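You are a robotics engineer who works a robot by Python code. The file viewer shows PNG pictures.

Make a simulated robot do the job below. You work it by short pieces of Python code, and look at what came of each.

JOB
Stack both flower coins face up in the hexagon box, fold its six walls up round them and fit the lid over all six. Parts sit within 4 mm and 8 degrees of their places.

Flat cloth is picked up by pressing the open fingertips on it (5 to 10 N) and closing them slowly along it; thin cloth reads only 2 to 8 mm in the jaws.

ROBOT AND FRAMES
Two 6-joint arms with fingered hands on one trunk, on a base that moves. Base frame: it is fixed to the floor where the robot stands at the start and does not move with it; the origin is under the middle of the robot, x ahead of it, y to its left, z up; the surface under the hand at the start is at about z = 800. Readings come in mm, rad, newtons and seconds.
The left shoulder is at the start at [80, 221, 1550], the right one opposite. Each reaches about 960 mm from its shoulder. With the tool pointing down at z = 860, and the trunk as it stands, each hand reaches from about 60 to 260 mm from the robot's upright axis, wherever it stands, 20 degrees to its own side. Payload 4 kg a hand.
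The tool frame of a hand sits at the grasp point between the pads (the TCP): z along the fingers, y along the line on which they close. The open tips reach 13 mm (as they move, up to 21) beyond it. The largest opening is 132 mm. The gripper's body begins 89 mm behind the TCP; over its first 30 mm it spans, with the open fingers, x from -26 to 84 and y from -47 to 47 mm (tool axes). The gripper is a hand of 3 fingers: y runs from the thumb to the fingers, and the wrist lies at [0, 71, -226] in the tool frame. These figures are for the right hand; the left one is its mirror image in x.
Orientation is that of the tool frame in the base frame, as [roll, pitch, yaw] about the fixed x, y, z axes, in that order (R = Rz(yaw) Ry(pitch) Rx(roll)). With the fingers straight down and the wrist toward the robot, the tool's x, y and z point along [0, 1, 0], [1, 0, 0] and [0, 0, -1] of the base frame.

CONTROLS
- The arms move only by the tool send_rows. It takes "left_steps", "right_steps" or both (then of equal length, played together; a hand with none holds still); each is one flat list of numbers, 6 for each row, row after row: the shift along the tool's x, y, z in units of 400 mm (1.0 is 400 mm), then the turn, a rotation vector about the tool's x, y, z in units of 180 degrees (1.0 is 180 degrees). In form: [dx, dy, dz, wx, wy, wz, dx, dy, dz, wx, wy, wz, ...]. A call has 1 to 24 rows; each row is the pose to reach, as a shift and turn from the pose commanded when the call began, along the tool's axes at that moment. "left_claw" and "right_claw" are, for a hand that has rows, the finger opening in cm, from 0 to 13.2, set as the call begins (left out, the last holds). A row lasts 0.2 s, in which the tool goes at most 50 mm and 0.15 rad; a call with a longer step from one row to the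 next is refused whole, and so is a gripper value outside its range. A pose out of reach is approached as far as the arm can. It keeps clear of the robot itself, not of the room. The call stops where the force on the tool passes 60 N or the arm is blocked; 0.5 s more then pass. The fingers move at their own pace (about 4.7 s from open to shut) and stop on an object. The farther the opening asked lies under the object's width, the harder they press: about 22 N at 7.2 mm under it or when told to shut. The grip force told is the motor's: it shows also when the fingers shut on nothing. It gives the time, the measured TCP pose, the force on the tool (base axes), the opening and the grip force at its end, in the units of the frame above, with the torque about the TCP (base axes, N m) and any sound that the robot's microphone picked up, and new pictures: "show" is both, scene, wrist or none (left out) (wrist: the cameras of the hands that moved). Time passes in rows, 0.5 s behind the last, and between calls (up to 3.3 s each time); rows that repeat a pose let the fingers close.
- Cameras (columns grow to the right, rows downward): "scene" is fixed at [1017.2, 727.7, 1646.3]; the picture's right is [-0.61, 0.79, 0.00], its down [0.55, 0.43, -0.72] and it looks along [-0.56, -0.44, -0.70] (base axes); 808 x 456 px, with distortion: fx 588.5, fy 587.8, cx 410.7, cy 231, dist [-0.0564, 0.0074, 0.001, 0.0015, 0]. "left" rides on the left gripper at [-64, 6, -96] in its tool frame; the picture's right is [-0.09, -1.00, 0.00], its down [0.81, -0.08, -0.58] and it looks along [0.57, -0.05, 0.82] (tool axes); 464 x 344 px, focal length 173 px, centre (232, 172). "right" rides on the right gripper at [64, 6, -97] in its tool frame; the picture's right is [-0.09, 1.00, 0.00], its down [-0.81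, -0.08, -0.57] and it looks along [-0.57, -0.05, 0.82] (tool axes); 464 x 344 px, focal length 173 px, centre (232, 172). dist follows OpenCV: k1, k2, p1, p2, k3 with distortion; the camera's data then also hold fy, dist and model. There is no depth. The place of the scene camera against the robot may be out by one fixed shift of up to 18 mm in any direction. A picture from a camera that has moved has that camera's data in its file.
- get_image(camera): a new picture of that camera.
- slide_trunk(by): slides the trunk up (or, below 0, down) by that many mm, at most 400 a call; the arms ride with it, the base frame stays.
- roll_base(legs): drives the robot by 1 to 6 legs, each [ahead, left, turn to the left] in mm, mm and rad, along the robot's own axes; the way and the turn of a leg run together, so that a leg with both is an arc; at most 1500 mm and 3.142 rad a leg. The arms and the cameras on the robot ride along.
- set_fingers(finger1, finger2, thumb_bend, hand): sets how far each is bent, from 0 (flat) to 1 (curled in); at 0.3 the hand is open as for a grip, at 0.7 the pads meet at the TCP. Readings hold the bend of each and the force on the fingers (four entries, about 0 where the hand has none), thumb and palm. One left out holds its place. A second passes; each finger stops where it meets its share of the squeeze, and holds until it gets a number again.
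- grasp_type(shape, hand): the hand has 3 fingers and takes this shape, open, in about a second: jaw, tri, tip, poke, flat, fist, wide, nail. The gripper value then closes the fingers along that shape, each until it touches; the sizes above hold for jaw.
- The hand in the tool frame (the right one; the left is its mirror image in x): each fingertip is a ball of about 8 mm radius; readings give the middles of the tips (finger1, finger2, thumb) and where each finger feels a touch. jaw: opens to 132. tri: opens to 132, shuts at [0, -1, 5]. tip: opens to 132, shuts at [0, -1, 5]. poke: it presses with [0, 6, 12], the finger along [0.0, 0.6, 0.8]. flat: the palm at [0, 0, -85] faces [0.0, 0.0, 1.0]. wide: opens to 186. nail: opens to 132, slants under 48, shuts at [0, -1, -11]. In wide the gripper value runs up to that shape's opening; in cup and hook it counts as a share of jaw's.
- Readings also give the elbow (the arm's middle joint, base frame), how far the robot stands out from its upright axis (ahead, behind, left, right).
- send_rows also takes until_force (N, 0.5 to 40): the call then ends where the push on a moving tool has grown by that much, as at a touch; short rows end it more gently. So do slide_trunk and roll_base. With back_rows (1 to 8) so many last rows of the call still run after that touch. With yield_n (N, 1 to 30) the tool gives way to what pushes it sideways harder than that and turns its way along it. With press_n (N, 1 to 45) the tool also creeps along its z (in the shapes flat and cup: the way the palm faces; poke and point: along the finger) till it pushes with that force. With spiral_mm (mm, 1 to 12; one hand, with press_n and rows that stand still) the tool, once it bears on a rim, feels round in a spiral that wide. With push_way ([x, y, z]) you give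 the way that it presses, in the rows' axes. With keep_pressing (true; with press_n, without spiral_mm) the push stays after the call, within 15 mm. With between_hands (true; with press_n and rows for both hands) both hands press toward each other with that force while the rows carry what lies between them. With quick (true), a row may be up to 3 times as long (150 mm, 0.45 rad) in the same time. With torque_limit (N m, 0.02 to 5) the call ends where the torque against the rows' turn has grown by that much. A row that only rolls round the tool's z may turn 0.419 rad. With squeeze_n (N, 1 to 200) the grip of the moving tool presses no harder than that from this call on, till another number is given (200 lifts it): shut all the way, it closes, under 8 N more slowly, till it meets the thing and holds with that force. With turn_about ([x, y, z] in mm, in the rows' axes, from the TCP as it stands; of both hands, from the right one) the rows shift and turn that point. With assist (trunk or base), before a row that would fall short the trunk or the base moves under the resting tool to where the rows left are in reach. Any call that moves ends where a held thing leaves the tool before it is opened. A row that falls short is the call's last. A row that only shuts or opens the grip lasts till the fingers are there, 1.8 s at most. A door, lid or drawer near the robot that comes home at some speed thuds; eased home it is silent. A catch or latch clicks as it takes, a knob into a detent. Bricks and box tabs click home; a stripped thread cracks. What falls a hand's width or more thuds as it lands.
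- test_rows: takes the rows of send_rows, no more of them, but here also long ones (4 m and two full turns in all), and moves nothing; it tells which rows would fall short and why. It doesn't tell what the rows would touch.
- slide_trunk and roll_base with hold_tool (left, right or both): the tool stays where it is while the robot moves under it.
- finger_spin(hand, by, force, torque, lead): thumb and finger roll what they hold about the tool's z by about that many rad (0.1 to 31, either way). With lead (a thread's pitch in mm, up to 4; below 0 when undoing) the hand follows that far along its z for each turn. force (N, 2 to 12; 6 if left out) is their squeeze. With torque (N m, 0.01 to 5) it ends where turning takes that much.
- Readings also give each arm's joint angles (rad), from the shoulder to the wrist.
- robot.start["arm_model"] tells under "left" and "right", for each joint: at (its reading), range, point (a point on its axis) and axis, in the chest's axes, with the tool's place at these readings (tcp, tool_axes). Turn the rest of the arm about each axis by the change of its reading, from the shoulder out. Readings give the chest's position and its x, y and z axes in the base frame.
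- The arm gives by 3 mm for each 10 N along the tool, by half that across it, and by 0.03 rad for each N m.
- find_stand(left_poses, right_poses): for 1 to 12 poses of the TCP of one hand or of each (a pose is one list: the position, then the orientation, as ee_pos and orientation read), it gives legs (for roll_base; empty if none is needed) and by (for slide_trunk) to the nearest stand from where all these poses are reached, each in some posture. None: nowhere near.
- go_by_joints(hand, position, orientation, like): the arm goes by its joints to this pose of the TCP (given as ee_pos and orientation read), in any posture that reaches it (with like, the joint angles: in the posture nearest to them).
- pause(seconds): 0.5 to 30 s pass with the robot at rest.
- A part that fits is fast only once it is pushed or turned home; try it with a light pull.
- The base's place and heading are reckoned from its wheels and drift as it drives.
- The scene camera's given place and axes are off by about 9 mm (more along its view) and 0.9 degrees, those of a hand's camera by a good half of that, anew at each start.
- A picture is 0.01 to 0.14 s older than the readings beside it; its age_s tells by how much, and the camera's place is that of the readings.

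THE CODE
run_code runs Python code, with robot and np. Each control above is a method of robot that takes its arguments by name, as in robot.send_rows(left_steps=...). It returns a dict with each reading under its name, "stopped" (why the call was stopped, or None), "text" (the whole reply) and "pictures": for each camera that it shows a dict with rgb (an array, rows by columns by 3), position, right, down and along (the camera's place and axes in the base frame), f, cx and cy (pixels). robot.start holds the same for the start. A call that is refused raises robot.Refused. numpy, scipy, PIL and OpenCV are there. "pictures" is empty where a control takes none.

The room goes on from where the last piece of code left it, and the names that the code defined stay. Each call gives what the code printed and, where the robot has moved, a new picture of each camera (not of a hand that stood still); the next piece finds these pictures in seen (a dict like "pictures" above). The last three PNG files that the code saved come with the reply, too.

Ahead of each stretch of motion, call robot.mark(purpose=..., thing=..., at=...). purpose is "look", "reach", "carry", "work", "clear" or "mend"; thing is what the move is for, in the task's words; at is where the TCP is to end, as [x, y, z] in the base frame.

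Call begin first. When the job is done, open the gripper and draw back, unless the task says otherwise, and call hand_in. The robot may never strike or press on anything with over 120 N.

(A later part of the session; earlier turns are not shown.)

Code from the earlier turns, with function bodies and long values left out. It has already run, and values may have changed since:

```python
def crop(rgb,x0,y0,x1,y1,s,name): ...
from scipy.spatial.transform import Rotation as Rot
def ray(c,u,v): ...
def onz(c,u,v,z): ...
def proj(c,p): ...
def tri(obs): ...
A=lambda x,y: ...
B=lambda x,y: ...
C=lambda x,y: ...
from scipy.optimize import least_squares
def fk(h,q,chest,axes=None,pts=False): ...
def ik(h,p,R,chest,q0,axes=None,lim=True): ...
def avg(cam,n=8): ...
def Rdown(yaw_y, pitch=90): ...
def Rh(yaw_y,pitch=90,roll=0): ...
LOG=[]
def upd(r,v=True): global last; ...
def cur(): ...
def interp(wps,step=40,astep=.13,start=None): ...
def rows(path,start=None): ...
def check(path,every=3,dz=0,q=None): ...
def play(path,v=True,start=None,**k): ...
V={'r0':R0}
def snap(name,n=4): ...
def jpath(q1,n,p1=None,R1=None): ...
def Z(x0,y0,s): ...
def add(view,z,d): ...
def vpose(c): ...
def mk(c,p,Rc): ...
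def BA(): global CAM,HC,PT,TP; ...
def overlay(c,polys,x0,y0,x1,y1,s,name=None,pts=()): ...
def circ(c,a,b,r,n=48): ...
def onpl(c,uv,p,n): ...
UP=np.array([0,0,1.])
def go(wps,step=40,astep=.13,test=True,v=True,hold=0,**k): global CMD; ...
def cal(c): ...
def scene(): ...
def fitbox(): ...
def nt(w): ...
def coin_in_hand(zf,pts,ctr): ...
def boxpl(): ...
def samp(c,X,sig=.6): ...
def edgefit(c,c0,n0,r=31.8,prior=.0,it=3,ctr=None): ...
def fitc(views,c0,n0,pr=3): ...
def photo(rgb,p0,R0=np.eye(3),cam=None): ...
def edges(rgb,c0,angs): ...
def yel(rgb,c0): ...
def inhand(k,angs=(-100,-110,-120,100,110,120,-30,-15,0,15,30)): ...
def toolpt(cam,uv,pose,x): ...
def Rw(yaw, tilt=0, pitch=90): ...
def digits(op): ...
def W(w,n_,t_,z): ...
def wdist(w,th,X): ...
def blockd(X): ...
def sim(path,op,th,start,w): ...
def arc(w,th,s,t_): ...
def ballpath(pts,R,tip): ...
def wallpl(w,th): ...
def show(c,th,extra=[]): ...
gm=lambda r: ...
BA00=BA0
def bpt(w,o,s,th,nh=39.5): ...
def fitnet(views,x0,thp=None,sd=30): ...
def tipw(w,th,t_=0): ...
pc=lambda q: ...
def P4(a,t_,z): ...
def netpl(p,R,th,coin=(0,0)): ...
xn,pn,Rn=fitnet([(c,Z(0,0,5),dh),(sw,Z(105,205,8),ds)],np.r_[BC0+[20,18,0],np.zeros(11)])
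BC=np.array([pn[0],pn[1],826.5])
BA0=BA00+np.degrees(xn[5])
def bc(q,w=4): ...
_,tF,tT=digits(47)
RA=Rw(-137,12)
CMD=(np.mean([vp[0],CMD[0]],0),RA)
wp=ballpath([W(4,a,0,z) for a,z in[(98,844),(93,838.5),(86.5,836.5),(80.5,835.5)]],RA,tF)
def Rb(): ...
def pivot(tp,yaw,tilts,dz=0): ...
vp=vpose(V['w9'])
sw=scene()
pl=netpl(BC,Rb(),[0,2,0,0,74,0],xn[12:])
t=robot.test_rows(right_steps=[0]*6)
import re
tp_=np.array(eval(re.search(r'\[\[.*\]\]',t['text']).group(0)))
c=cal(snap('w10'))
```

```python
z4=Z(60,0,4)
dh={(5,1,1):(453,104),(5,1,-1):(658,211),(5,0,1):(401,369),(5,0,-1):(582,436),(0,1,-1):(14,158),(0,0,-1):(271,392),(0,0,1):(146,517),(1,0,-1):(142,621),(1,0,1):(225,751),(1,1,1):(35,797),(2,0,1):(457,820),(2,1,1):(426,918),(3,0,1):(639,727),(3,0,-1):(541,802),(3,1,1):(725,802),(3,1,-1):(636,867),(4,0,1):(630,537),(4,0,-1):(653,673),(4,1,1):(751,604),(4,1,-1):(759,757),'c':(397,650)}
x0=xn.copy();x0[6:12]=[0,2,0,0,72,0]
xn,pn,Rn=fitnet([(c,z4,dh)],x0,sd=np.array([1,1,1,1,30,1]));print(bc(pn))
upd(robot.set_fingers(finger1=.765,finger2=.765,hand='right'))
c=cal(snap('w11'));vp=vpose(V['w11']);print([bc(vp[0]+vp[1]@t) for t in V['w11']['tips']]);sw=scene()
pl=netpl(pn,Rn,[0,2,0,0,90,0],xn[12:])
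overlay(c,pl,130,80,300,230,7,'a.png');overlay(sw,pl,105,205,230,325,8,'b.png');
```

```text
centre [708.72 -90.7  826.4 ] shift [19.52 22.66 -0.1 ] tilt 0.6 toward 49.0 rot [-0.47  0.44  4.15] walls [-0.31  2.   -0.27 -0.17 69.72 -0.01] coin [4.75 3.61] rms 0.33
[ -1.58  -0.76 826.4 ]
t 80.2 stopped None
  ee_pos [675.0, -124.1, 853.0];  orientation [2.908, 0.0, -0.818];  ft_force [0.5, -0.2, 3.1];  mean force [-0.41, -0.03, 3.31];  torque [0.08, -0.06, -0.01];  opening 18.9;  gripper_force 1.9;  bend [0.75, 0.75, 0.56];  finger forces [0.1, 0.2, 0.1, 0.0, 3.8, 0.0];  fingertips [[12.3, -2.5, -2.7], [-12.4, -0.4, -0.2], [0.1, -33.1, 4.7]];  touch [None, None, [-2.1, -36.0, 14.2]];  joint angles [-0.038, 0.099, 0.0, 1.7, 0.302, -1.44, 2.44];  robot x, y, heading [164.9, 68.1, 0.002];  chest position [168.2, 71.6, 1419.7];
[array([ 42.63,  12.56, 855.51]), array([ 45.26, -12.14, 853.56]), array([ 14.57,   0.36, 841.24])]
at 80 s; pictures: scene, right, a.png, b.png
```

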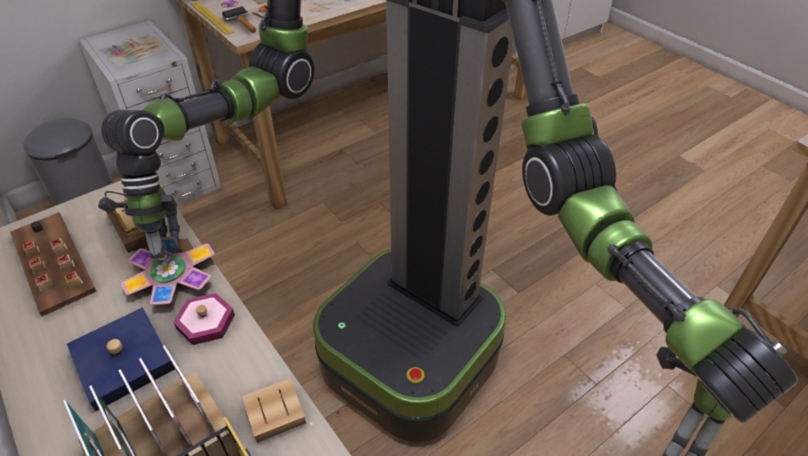

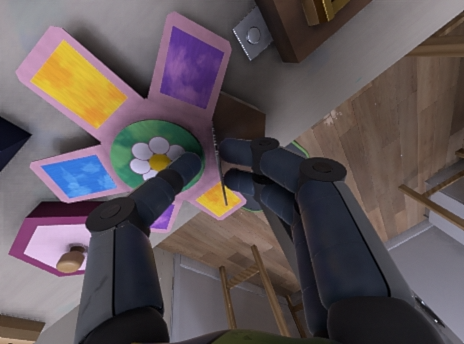

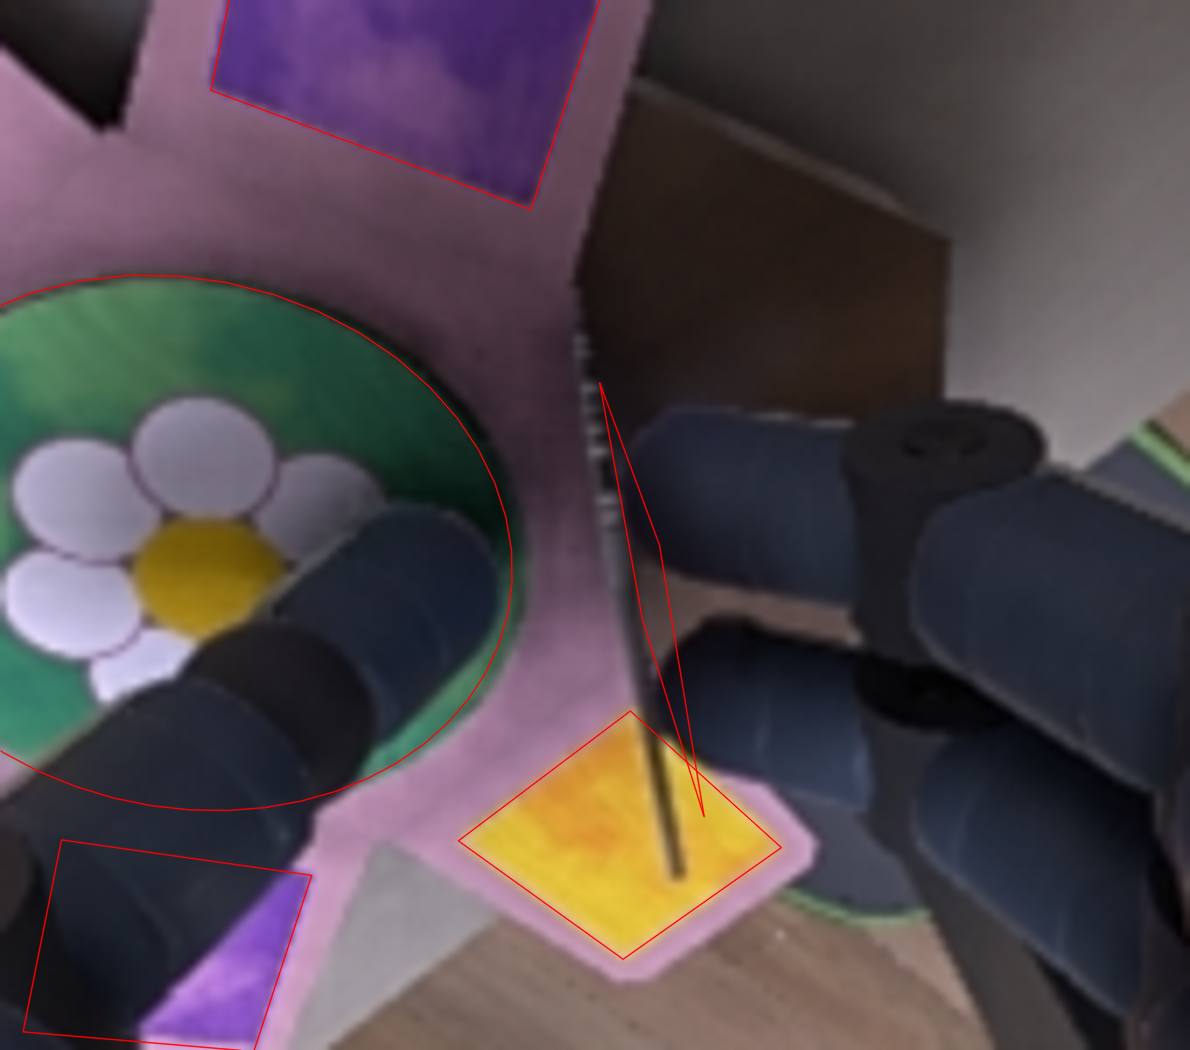

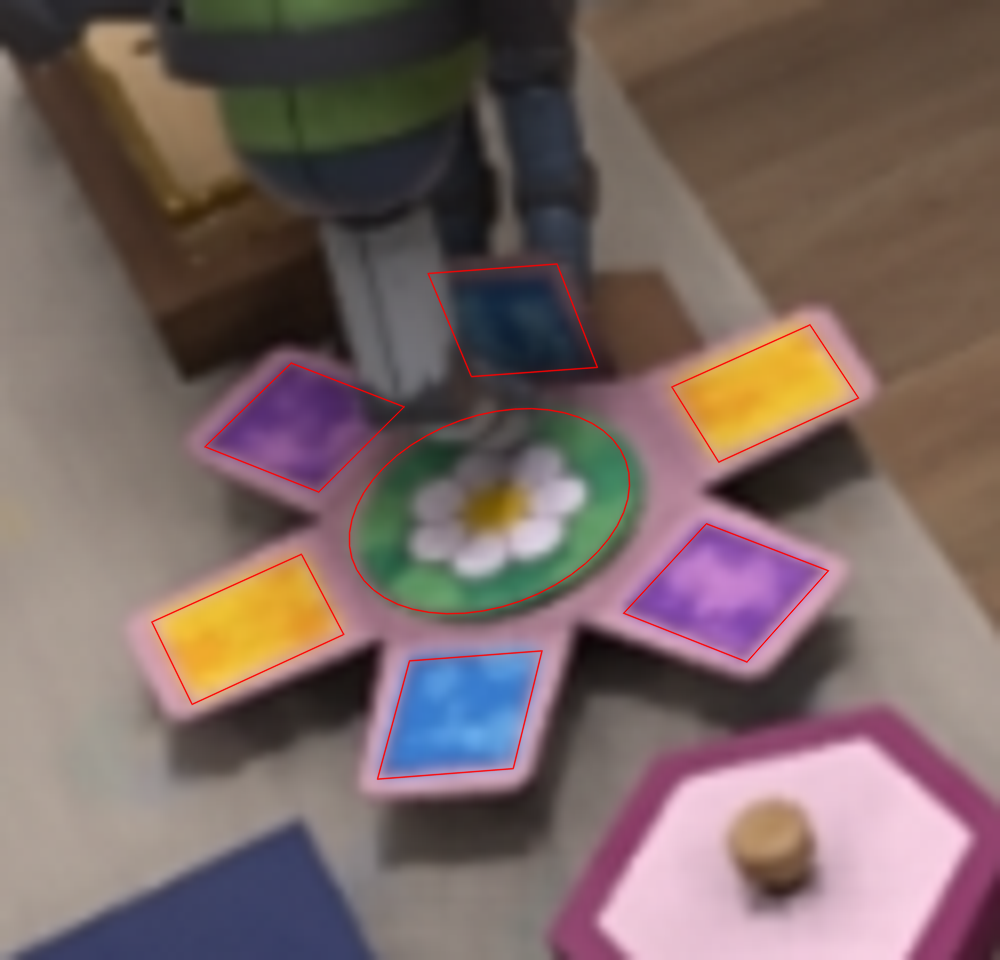

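```python
def tipsnow():
    t=robot.test_rows(right_steps=[0]*6);return np.array(eval(re.search(r'\[\[.*\]\]',t['text']).group(0)))
print([bc(q) for q in tipsnow()])
c=cal(snap('w12'))
BC=np.array([pn[0],pn[1],826.5]);BA0=BA00+np.degrees(xn[5])
overlay(c,[wallpl(4,a) for a in(90,100)],130,80,300,230,7,'c.png')
upd(robot.set_fingers(finger1=.69,finger2=.69,hand='right'))
d=-Rb()@np.array([4.0,3.0,0])
robot.mark(purpose='mend',thing='flower coins',at=(CMD[0]+d).tolist())
go([(CMD[0]+d,CMD[1],1.7)])
c=cal(snap('w13'));vp=vpose(V['w13']);print([bc(vp[0]+vp[1]@t) for t in V['w13']['tips']]);sw=scene()
pl=netpl(pn,Rn,[0,2,0,0,90,0],(0,0))
overlay(c,pl,60,0,380,260,4,'a.png');overlay(sw,pl,105,205,230,325,8,'b.png');
```

```text
[array([ 44.01,  11.79, 854.  ]), array([ 44.08, -11.56, 854.  ]), array([ 15.39,   0.22, 841.  ])]
t 81.3 stopped None
  ee_pos [675.0, -124.1, 853.0];  orientation [2.908, 0.0, -0.818];  ft_force [0.2, -0.2, 3.4];  mean force [-0.24, -0.42, 3.58];  torque [0.07, -0.05, 0.02];  opening 28.7;  gripper_force 1.5;  bend [0.69, 0.69, 0.56];  finger forces [0.1, 0.1, 0.1, 0.1, 3.5, 0.0];  fingertips [[11.7, 8.8, 5.2], [-11.6, 8.8, 4.9], [0.1, -33.1, 4.7]];  touch [None, None, [0.0, -35.7, 13.9]];  joint angles [-0.04, 0.099, 0.0, 1.7, 0.302, -1.44, 2.44];  robot x, y, heading [164.9, 68.1, 0.002];  chest position [168.2, 71.6, 1419.7];
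t 82.3 stopped None
  ee_pos [670.5, -124.1, 854.2];  orientation [2.91, -0.002, -0.82];  ft_force [0.7, 0.1, 4.0];  torque [0.1, -0.08, 0.02];  opening 29.7;  gripper_force 2.2;  bend [0.69, 0.69, 0.55];  finger forces [0.1, 0.0, 0.1, 0.1, 3.2, 0.0];  fingertips [[11.7, 8.8, 5.2], [-11.8, 9.9, 5.3], [0.2, -34.0, 4.5]];  touch [None, None, [-0.1, -38.0, 14.9]];  joint angles [-0.038, 0.086, 0.0, 1.716, 0.302, -1.442, 2.44];  right joints allow a turn about the tool's z of [0.524, -1.047];  robot x, y, heading [165.0, 68.1, 0.002];  chest position [168.3, 71.6, 1419.7];
  read-cmd [0.3  1.01 2.9 ] [ 0.07 -0.25  0.02]
[array([ 61.87,   9.  , 851.11]), array([ 62.66, -14.51, 851.21]), array([ 19.91,  -1.94, 841.94])]
at 83 s; pictures: scene, right, c.png, a.png, b.png
```

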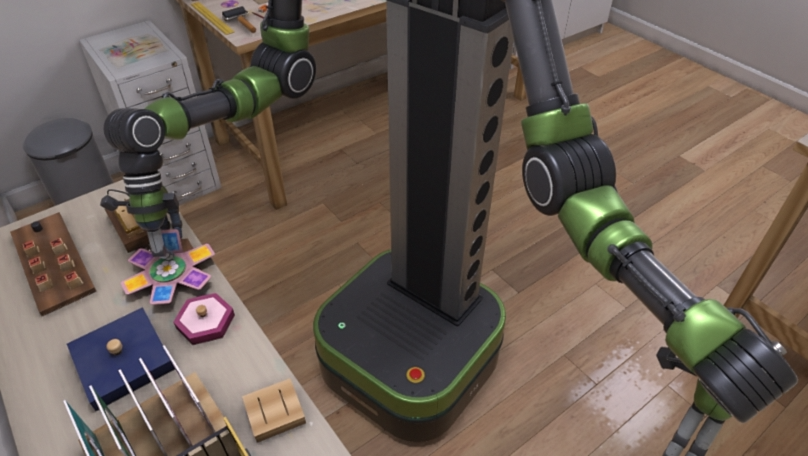

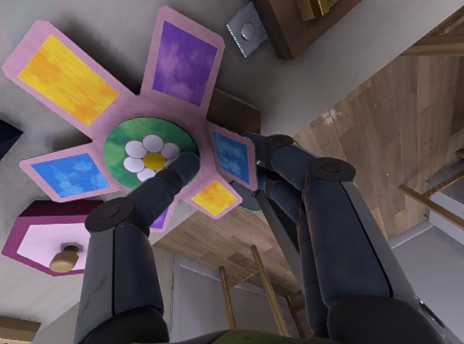

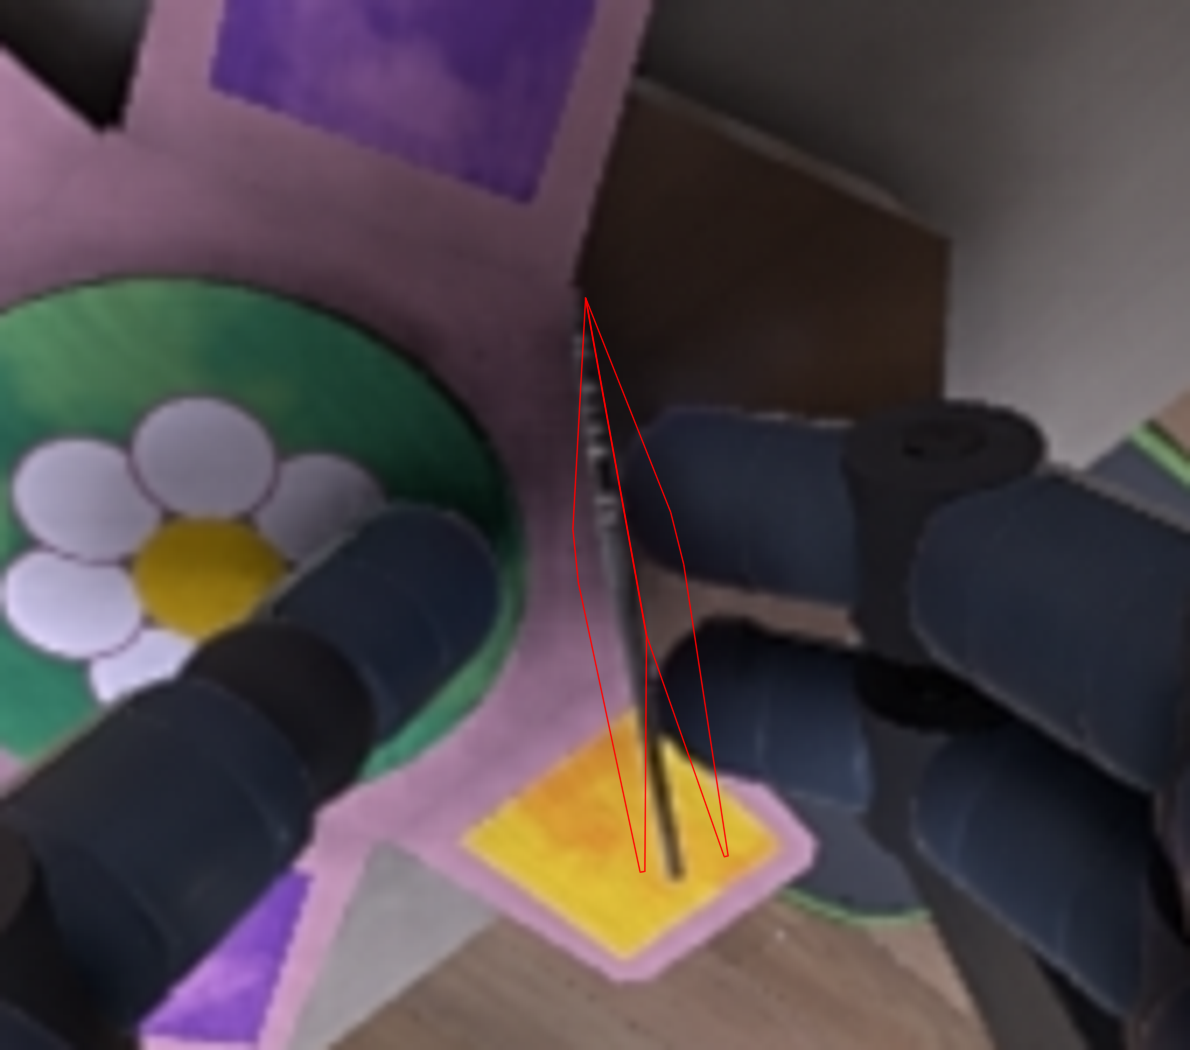

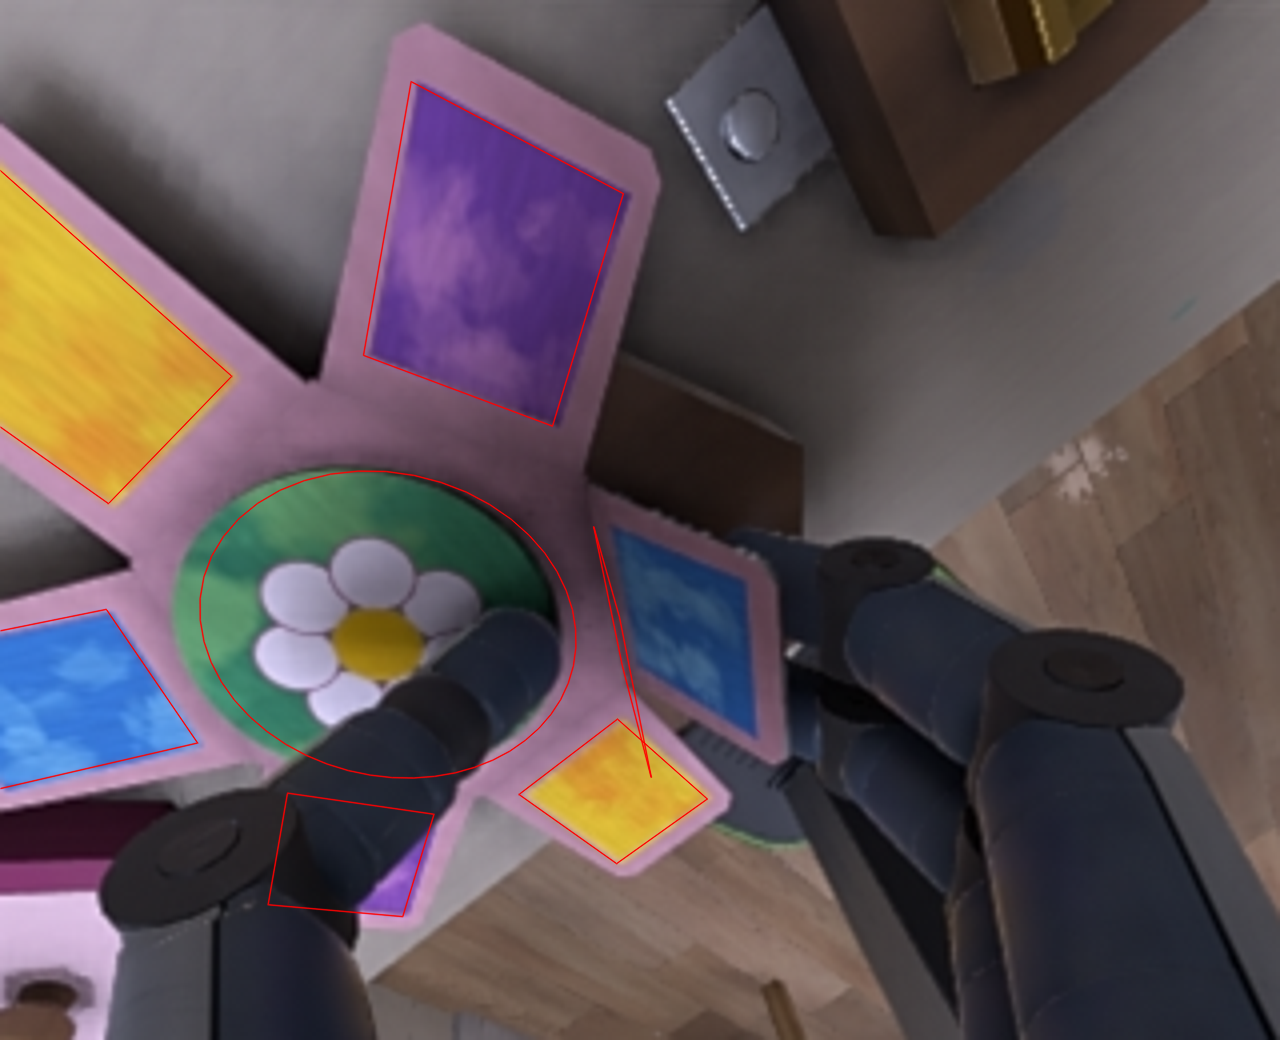

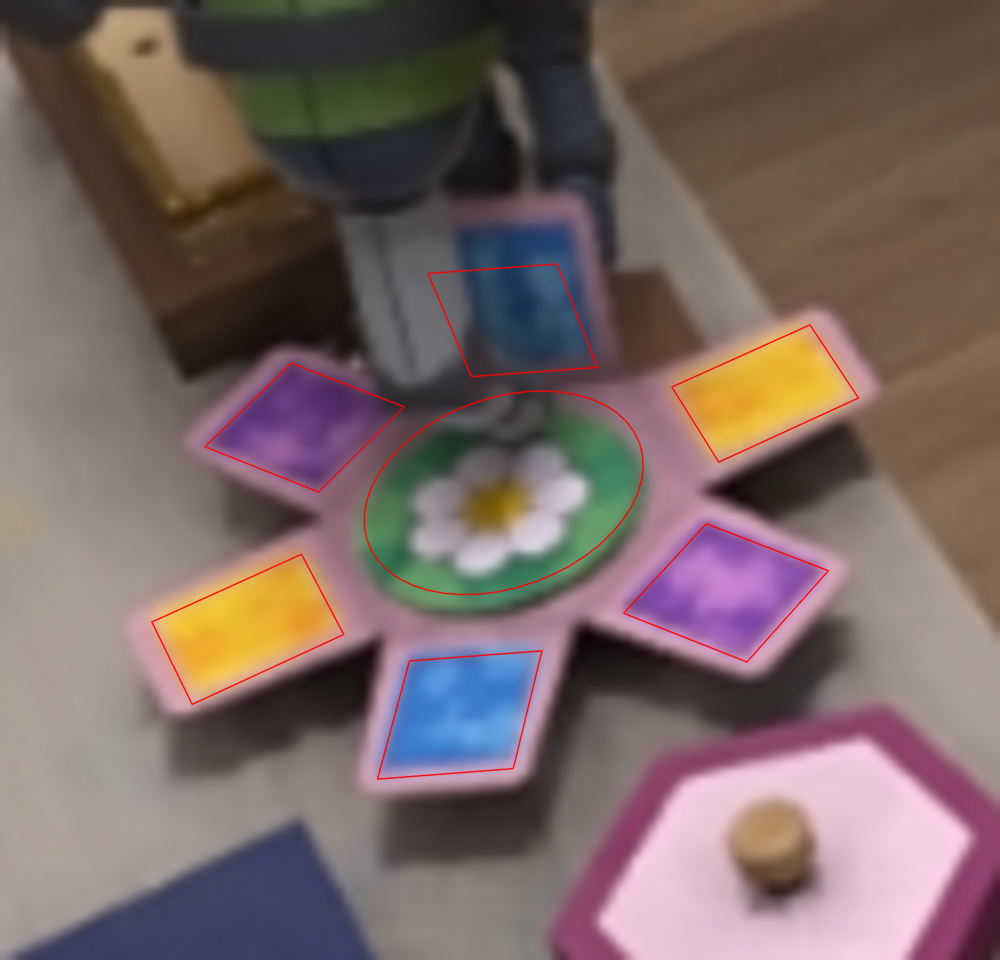

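```python
def wang(c,w,zf,d,g=60):
    f=lambda x:np.concatenate([proj(c,pn+Rn@bpt(w,*k,x[0]))[0]-zf(*uv) for k,uv in d.items()])
    s=least_squares(f,[g]);return round(s.x[0],1),s.fun.round(1)
print(wang(c,4,z4,{(1,1):(748,580),(1,-1):(757,738)}))
robot.mark(purpose='work',thing='first wall of the hexagon box',at=CMD[0].tolist())
upd(robot.set_fingers(finger1=.58,finger2=.58,hand='right'))
c=cal(snap('w14'));vp=vpose(V['w14']);print([bc(vp[0]+vp[1]@t) for t in V['w14']['tips']]);sw=scene()
pl=netpl(pn,Rn,[0,2,0,0,60,0],(0,0))
overlay(c,pl,60,0,380,260,4,'a.png');overlay(sw,pl,105,205,230,325,8,'b.png');
```

```text
(np.float64(62.1), array([-0.9, -1. , -0.2, -1. ]))
t 84.1 stopped None
  ee_pos [671.6, -126.0, 853.4];  orientation [2.908, 0.0, -0.82];  ft_force [0.6, -0.3, 2.9];  mean force [0.31, 0.09, 2.8];  torque [0.06, -0.08, -0.01];  opening 45.9;  gripper_force 1.0;  bend [0.59, 0.59, 0.55];  finger forces [0.0, 0.0, 0.0, 0.1, 2.5, 0.0];  fingertips [[12.2, 25.9, 5.0], [-11.8, 25.9, 4.8], [0.2, -34.0, 4.5]];  touch [None, None, [-1.4, -37.1, 14.1]];  joint angles [-0.038, 0.084, 0.0, 1.716, 0.302, -1.442, 2.44];  robot x, y, heading [164.9, 68.1, 0.002];  chest position [168.4, 71.6, 1419.7];
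[array([ 78.59,  10.44, 853.9 ]), array([ 78.22, -13.55, 854.07]), array([ 20.05,  -0.77, 840.47])]
at 85 s; pictures: scene, right, a.png, b.png
```

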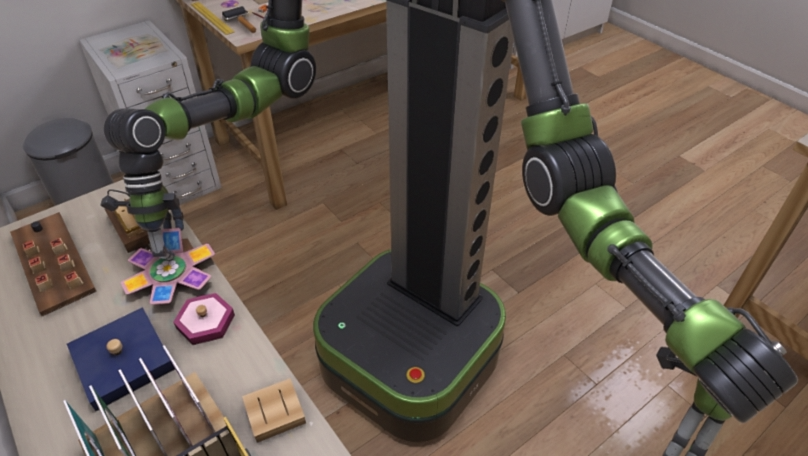

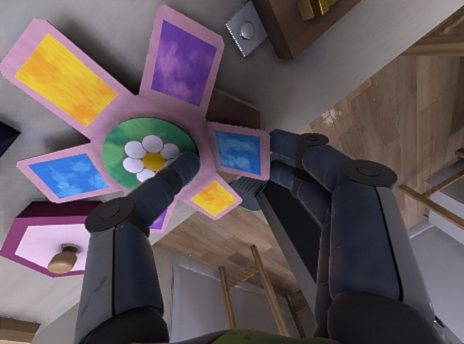

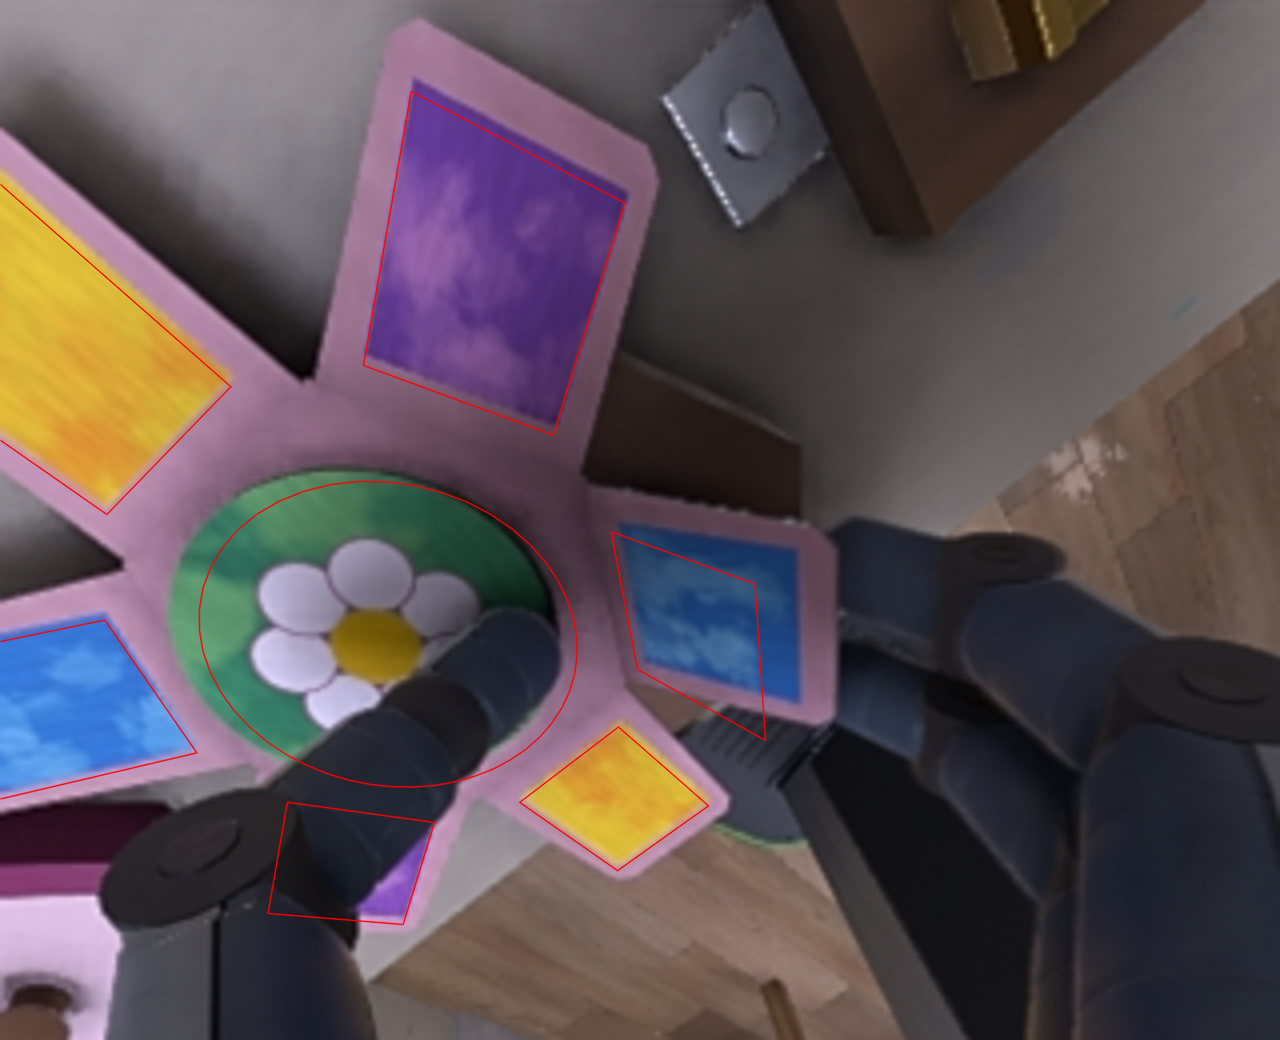

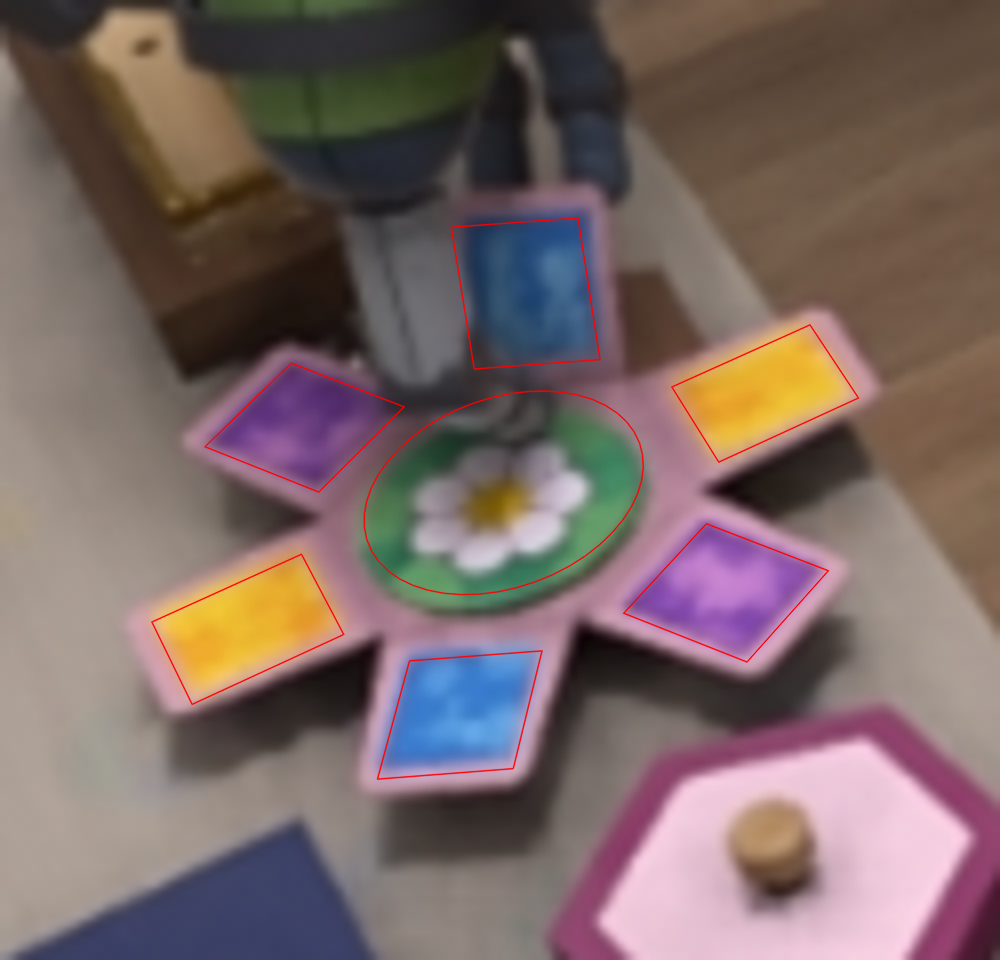

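```python
upd(robot.set_fingers(finger1=.79,finger2=.79,hand='right'))
n_,t_=nt(4)
go([(CMD[0]-n_*1,CMD[1],.2),(CMD[0]-n_*5+t_*1,CMD[1],.7)])
c=cal(snap('w15'));vp=vpose(V['w15']);print([bc(vp[0]+vp[1]@t) for t in V['w15']['tips']]);sw=scene()
pl=netpl(pn,Rn,[0,2,0,0,0,0],(0,0))[:4]+[wallpl(4,a) for a in(100,)]
overlay(c,pl,60,0,380,260,4,'a.png');overlay(sw,pl,105,205,230,325,8,'b.png');
```

```text
t 86.4 stopped None
  ee_pos [671.4, -126.1, 853.6];  orientation [2.91, 0.0, -0.82];  ft_force [-0.3, -0.2, 3.0];  mean force [0.01, -0.14, 3.0];  torque [0.09, -0.08, -0.02];  opening 25.5;  gripper_force 1.5;  bend [0.73, 0.73, 0.56];  finger forces [0.0, 0.1, 0.0, 0.0, 3.6, 0.1];  fingertips [[12.3, 5.2, -3.2], [-12.5, 4.7, -1.9], [0.0, -33.0, 3.9]];  touch [None, None, [0.9, -36.2, 14.4]];  joint angles [-0.037, 0.084, 0.0, 1.716, 0.304, -1.442, 2.438];  robot x, y, heading [164.9, 68.1, 0.002];  chest position [168.2, 71.7, 1419.7];
t 89.2 stopped None
  ee_pos [673.9, -122.4, 852.6];  orientation [2.907, 0.001, -0.818];  ft_force [-1.7, -0.5, 1.4];  torque [0.05, -0.02, 0.01];  opening 15.4;  gripper_force 1.1;  bend [0.79, 0.79, 0.56];  finger forces [0.1, 0.3, 0.0, 0.0, 1.9, 0.0];  fingertips [[11.5, -5.9, -6.6], [-12.4, -7.9, -7.3], [0.1, -31.4, 3.2]];  touch [None, None, [-1.5, -35.3, 15.2]];  joint angles [-0.042, 0.098, 0.0, 1.7, 0.3, -1.442, 2.443];  right joints allow a turn about the tool's z of [0.524, -1.047];  robot x, y, heading [164.9, 68.1, 0.002];  chest position [168.3, 71.6, 1419.7];
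  read-cmd [-0.6  -0.03  1.3 ] [ 0.08 -0.    0.13]
[array([ 40.37,  10.49, 858.03]), array([ 37.97, -13.38, 858.24]), array([ 17.71,  -0.63, 842.56])]
at 90 s; pictures: scene, right, a.png, b.png
```

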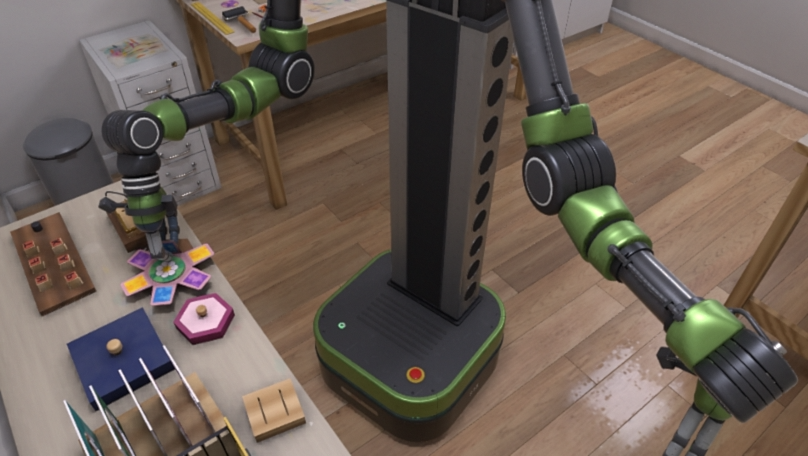

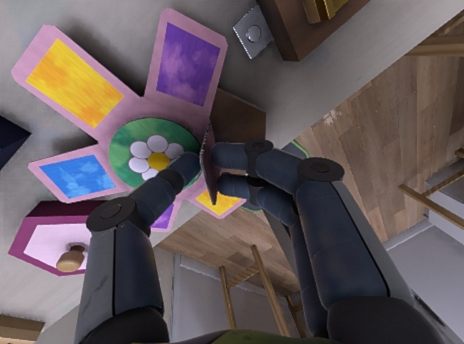

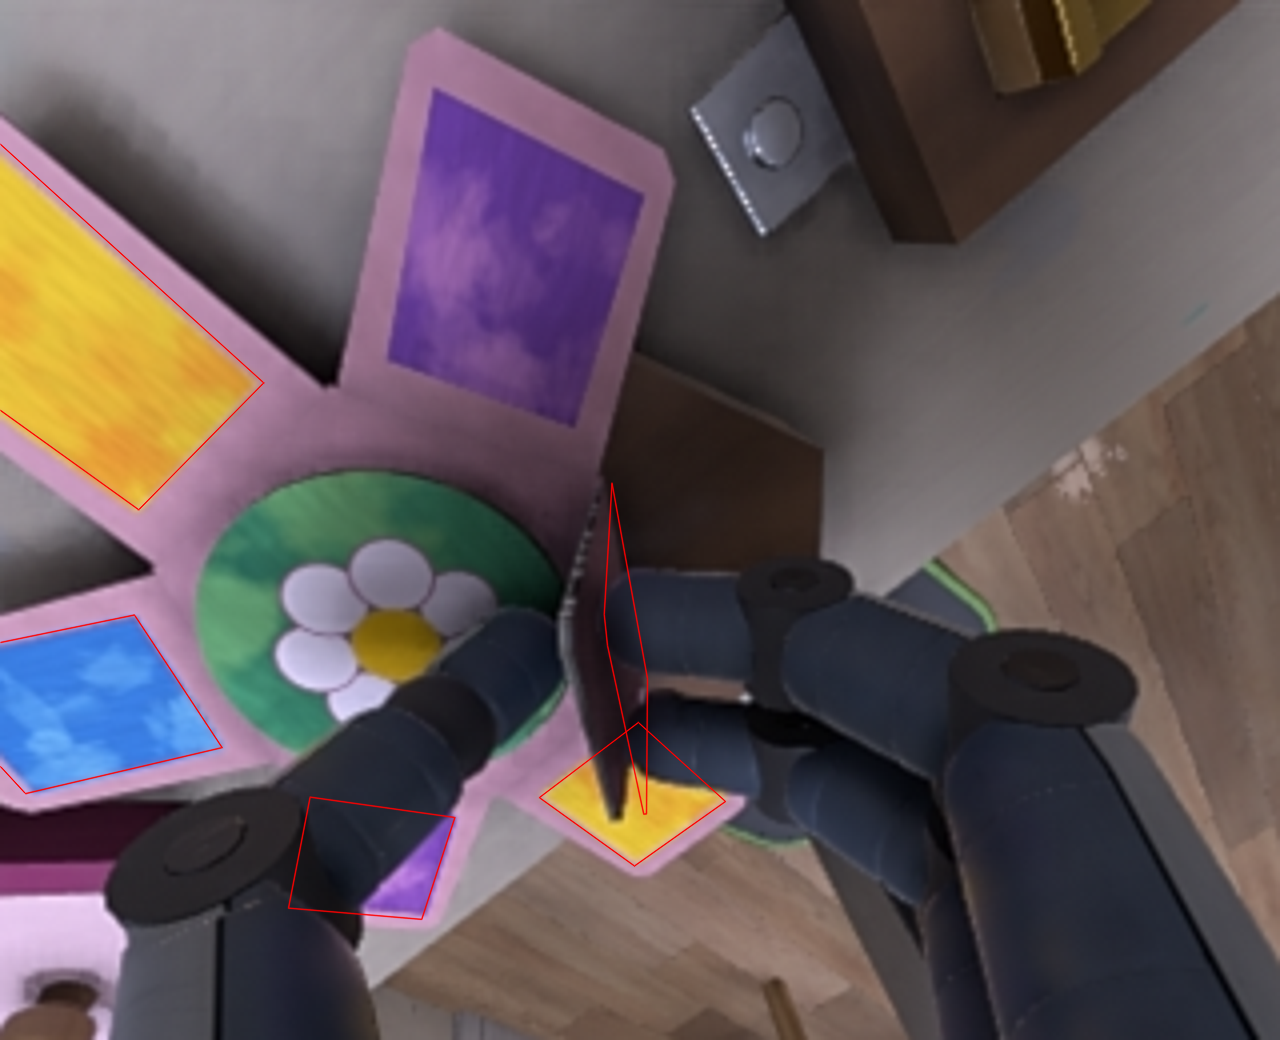

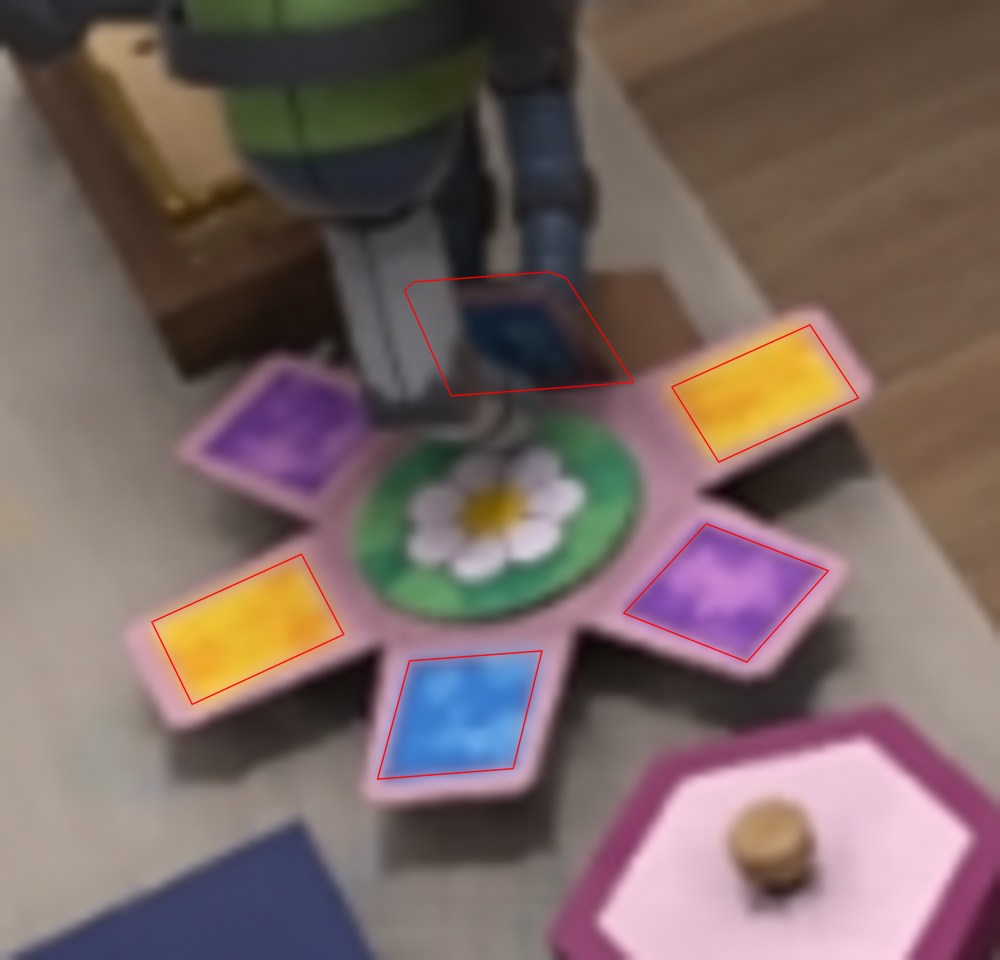

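```python
robot.mark(purpose='mend',thing='hexagon box',at=(CMD[0]+n_*30).tolist())
upd(robot.set_fingers(thumb_bend=.612,hand='right'))
c=cal(snap('w16'));vp=vpose(V['w16']);print([bc(vp[0]+vp[1]@t) for t in V['w16']['tips']]);sw=scene()
pl=netpl(pn,Rn,[0,2,0,0,0,0],(0,0))[:4]+[wallpl(4,a) for a in(110,)]
overlay(c,pl,60,0,380,260,4,'a.png');overlay(sw,pl,105,205,230,325,8,'b.png');
```

```text
t 90.5 stopped None
  ee_pos [674.4, -122.2, 852.3];  orientation [2.907, 0.001, -0.82];  ft_force [-0.3, -0.2, -0.3];  mean force [-0.43, -0.04, 0.71];  torque [0.0, -0.02, 0.01];  opening 9.3;  gripper_force 0.2;  bend [0.79, 0.79, 0.61];  finger forces [0.0, 0.1, 0.0, 0.0, 0.2, 0.0];  fingertips [[11.5, -5.9, -6.6], [-12.4, -7.9, -7.3], [-0.5, -25.3, 3.2]];  joint angles [-0.044, 0.099, 0.0, 1.698, 0.298, -1.442, 2.445];  robot x, y, heading [164.9, 68.1, 0.002];  chest position [168.6, 71.5, 1419.7];
[array([ 39.87,  10.56, 857.72]), array([ 37.44, -13.31, 857.94]), array([ 23.14,  -1.22, 843.67])]
at 91 s; pictures: scene, right, a.png, b.png
```

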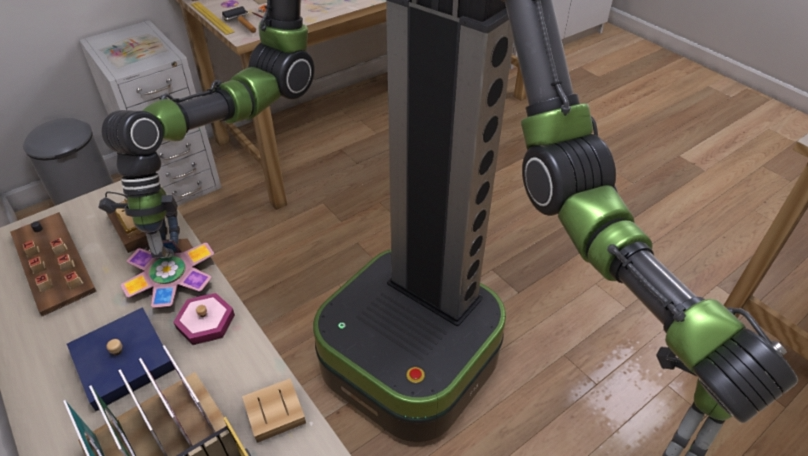

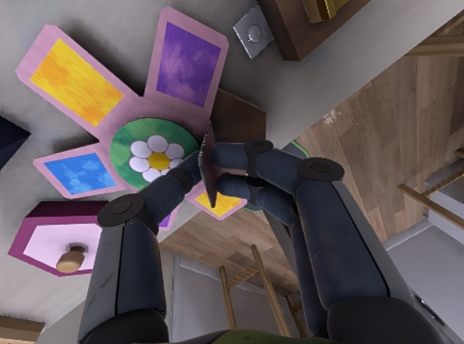

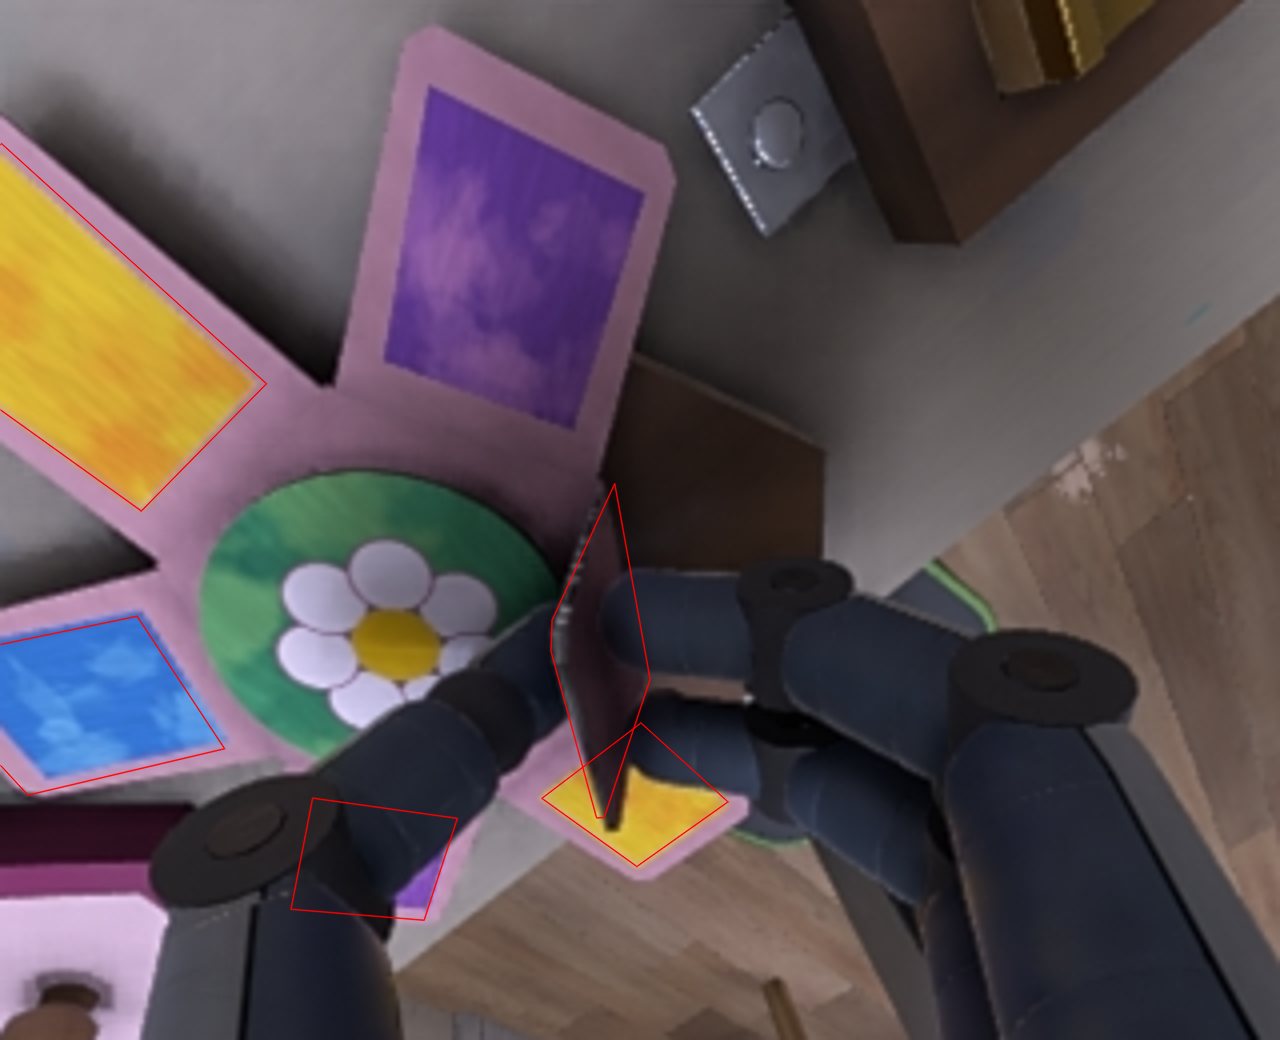

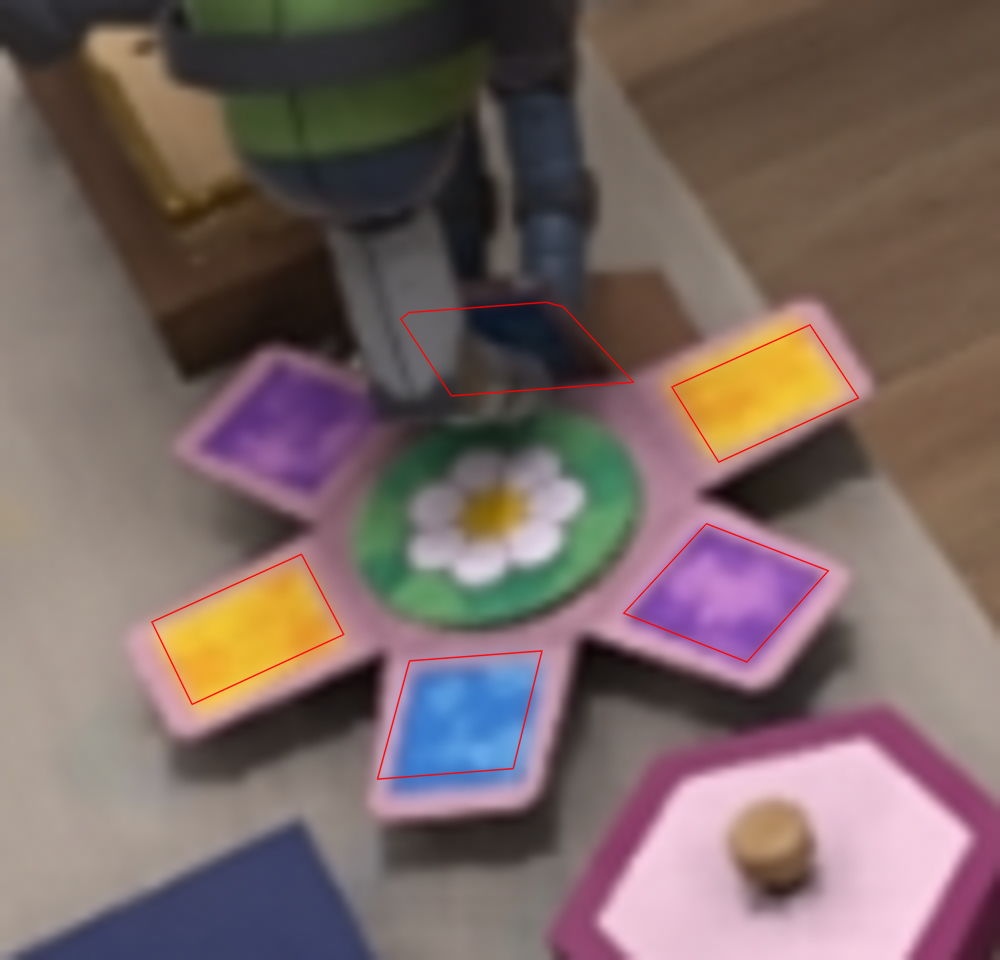

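```python
tgt=CMD[0]+np.array([-25.5,-22.8,0])
robot.mark(purpose='mend',thing='hexagon box',at=tgt.tolist())
go([(tgt,CMD[1],3.5)])
c=cal(snap('w17'));vp=vpose(V['w17']);print([bc(vp[0]+vp[1]@t) for t in V['w17']['tips']]);sw=scene()
overlay(c,[],0,0,320,260,4,'a.png');overlay(sw,[],105,195,230,315,8,'b.png');
```

```text
t 93.0 stopped None
  ee_pos [648.8, -145.9, 852.9];  orientation [2.907, 0.001, -0.82];  ft_force [0.2, 0.1, 0.3];  torque [-0.01, -0.07, 0.0];  opening 6.4;  gripper_force 1.6;  bend [0.79, 0.79, 0.63];  finger forces [0.8, 0.8, 0.0, 0.1, 1.6, 0.0];  fingertips [[11.5, -5.9, -6.6], [-12.4, -7.9, -7.3], [-0.3, -20.8, 4.1]];  touch [[11.7, -14.0, -5.3], [-10.5, -13.9, -4.9], [0.1, -12.9, 2.0]];  joint angles [0.014, 0.03, 0.0, 1.78, 0.319, -1.468, 2.396];  right joints allow a turn about the tool's z of [0.524, -0.873];  robot x, y, heading [164.9, 68.1, 0.002];  chest position [168.5, 71.5, 1419.7];
  read-cmd [-0.2  -0.73  1.6 ] [ 0.08 -0.    0.02]
[array([ 74.12,   9.44, 857.54]), array([ 71.69, -14.43, 857.77]), array([ 61.96,  -2.21, 843.68])]
at 93 s; pictures: scene, right, a.png, b.png
```

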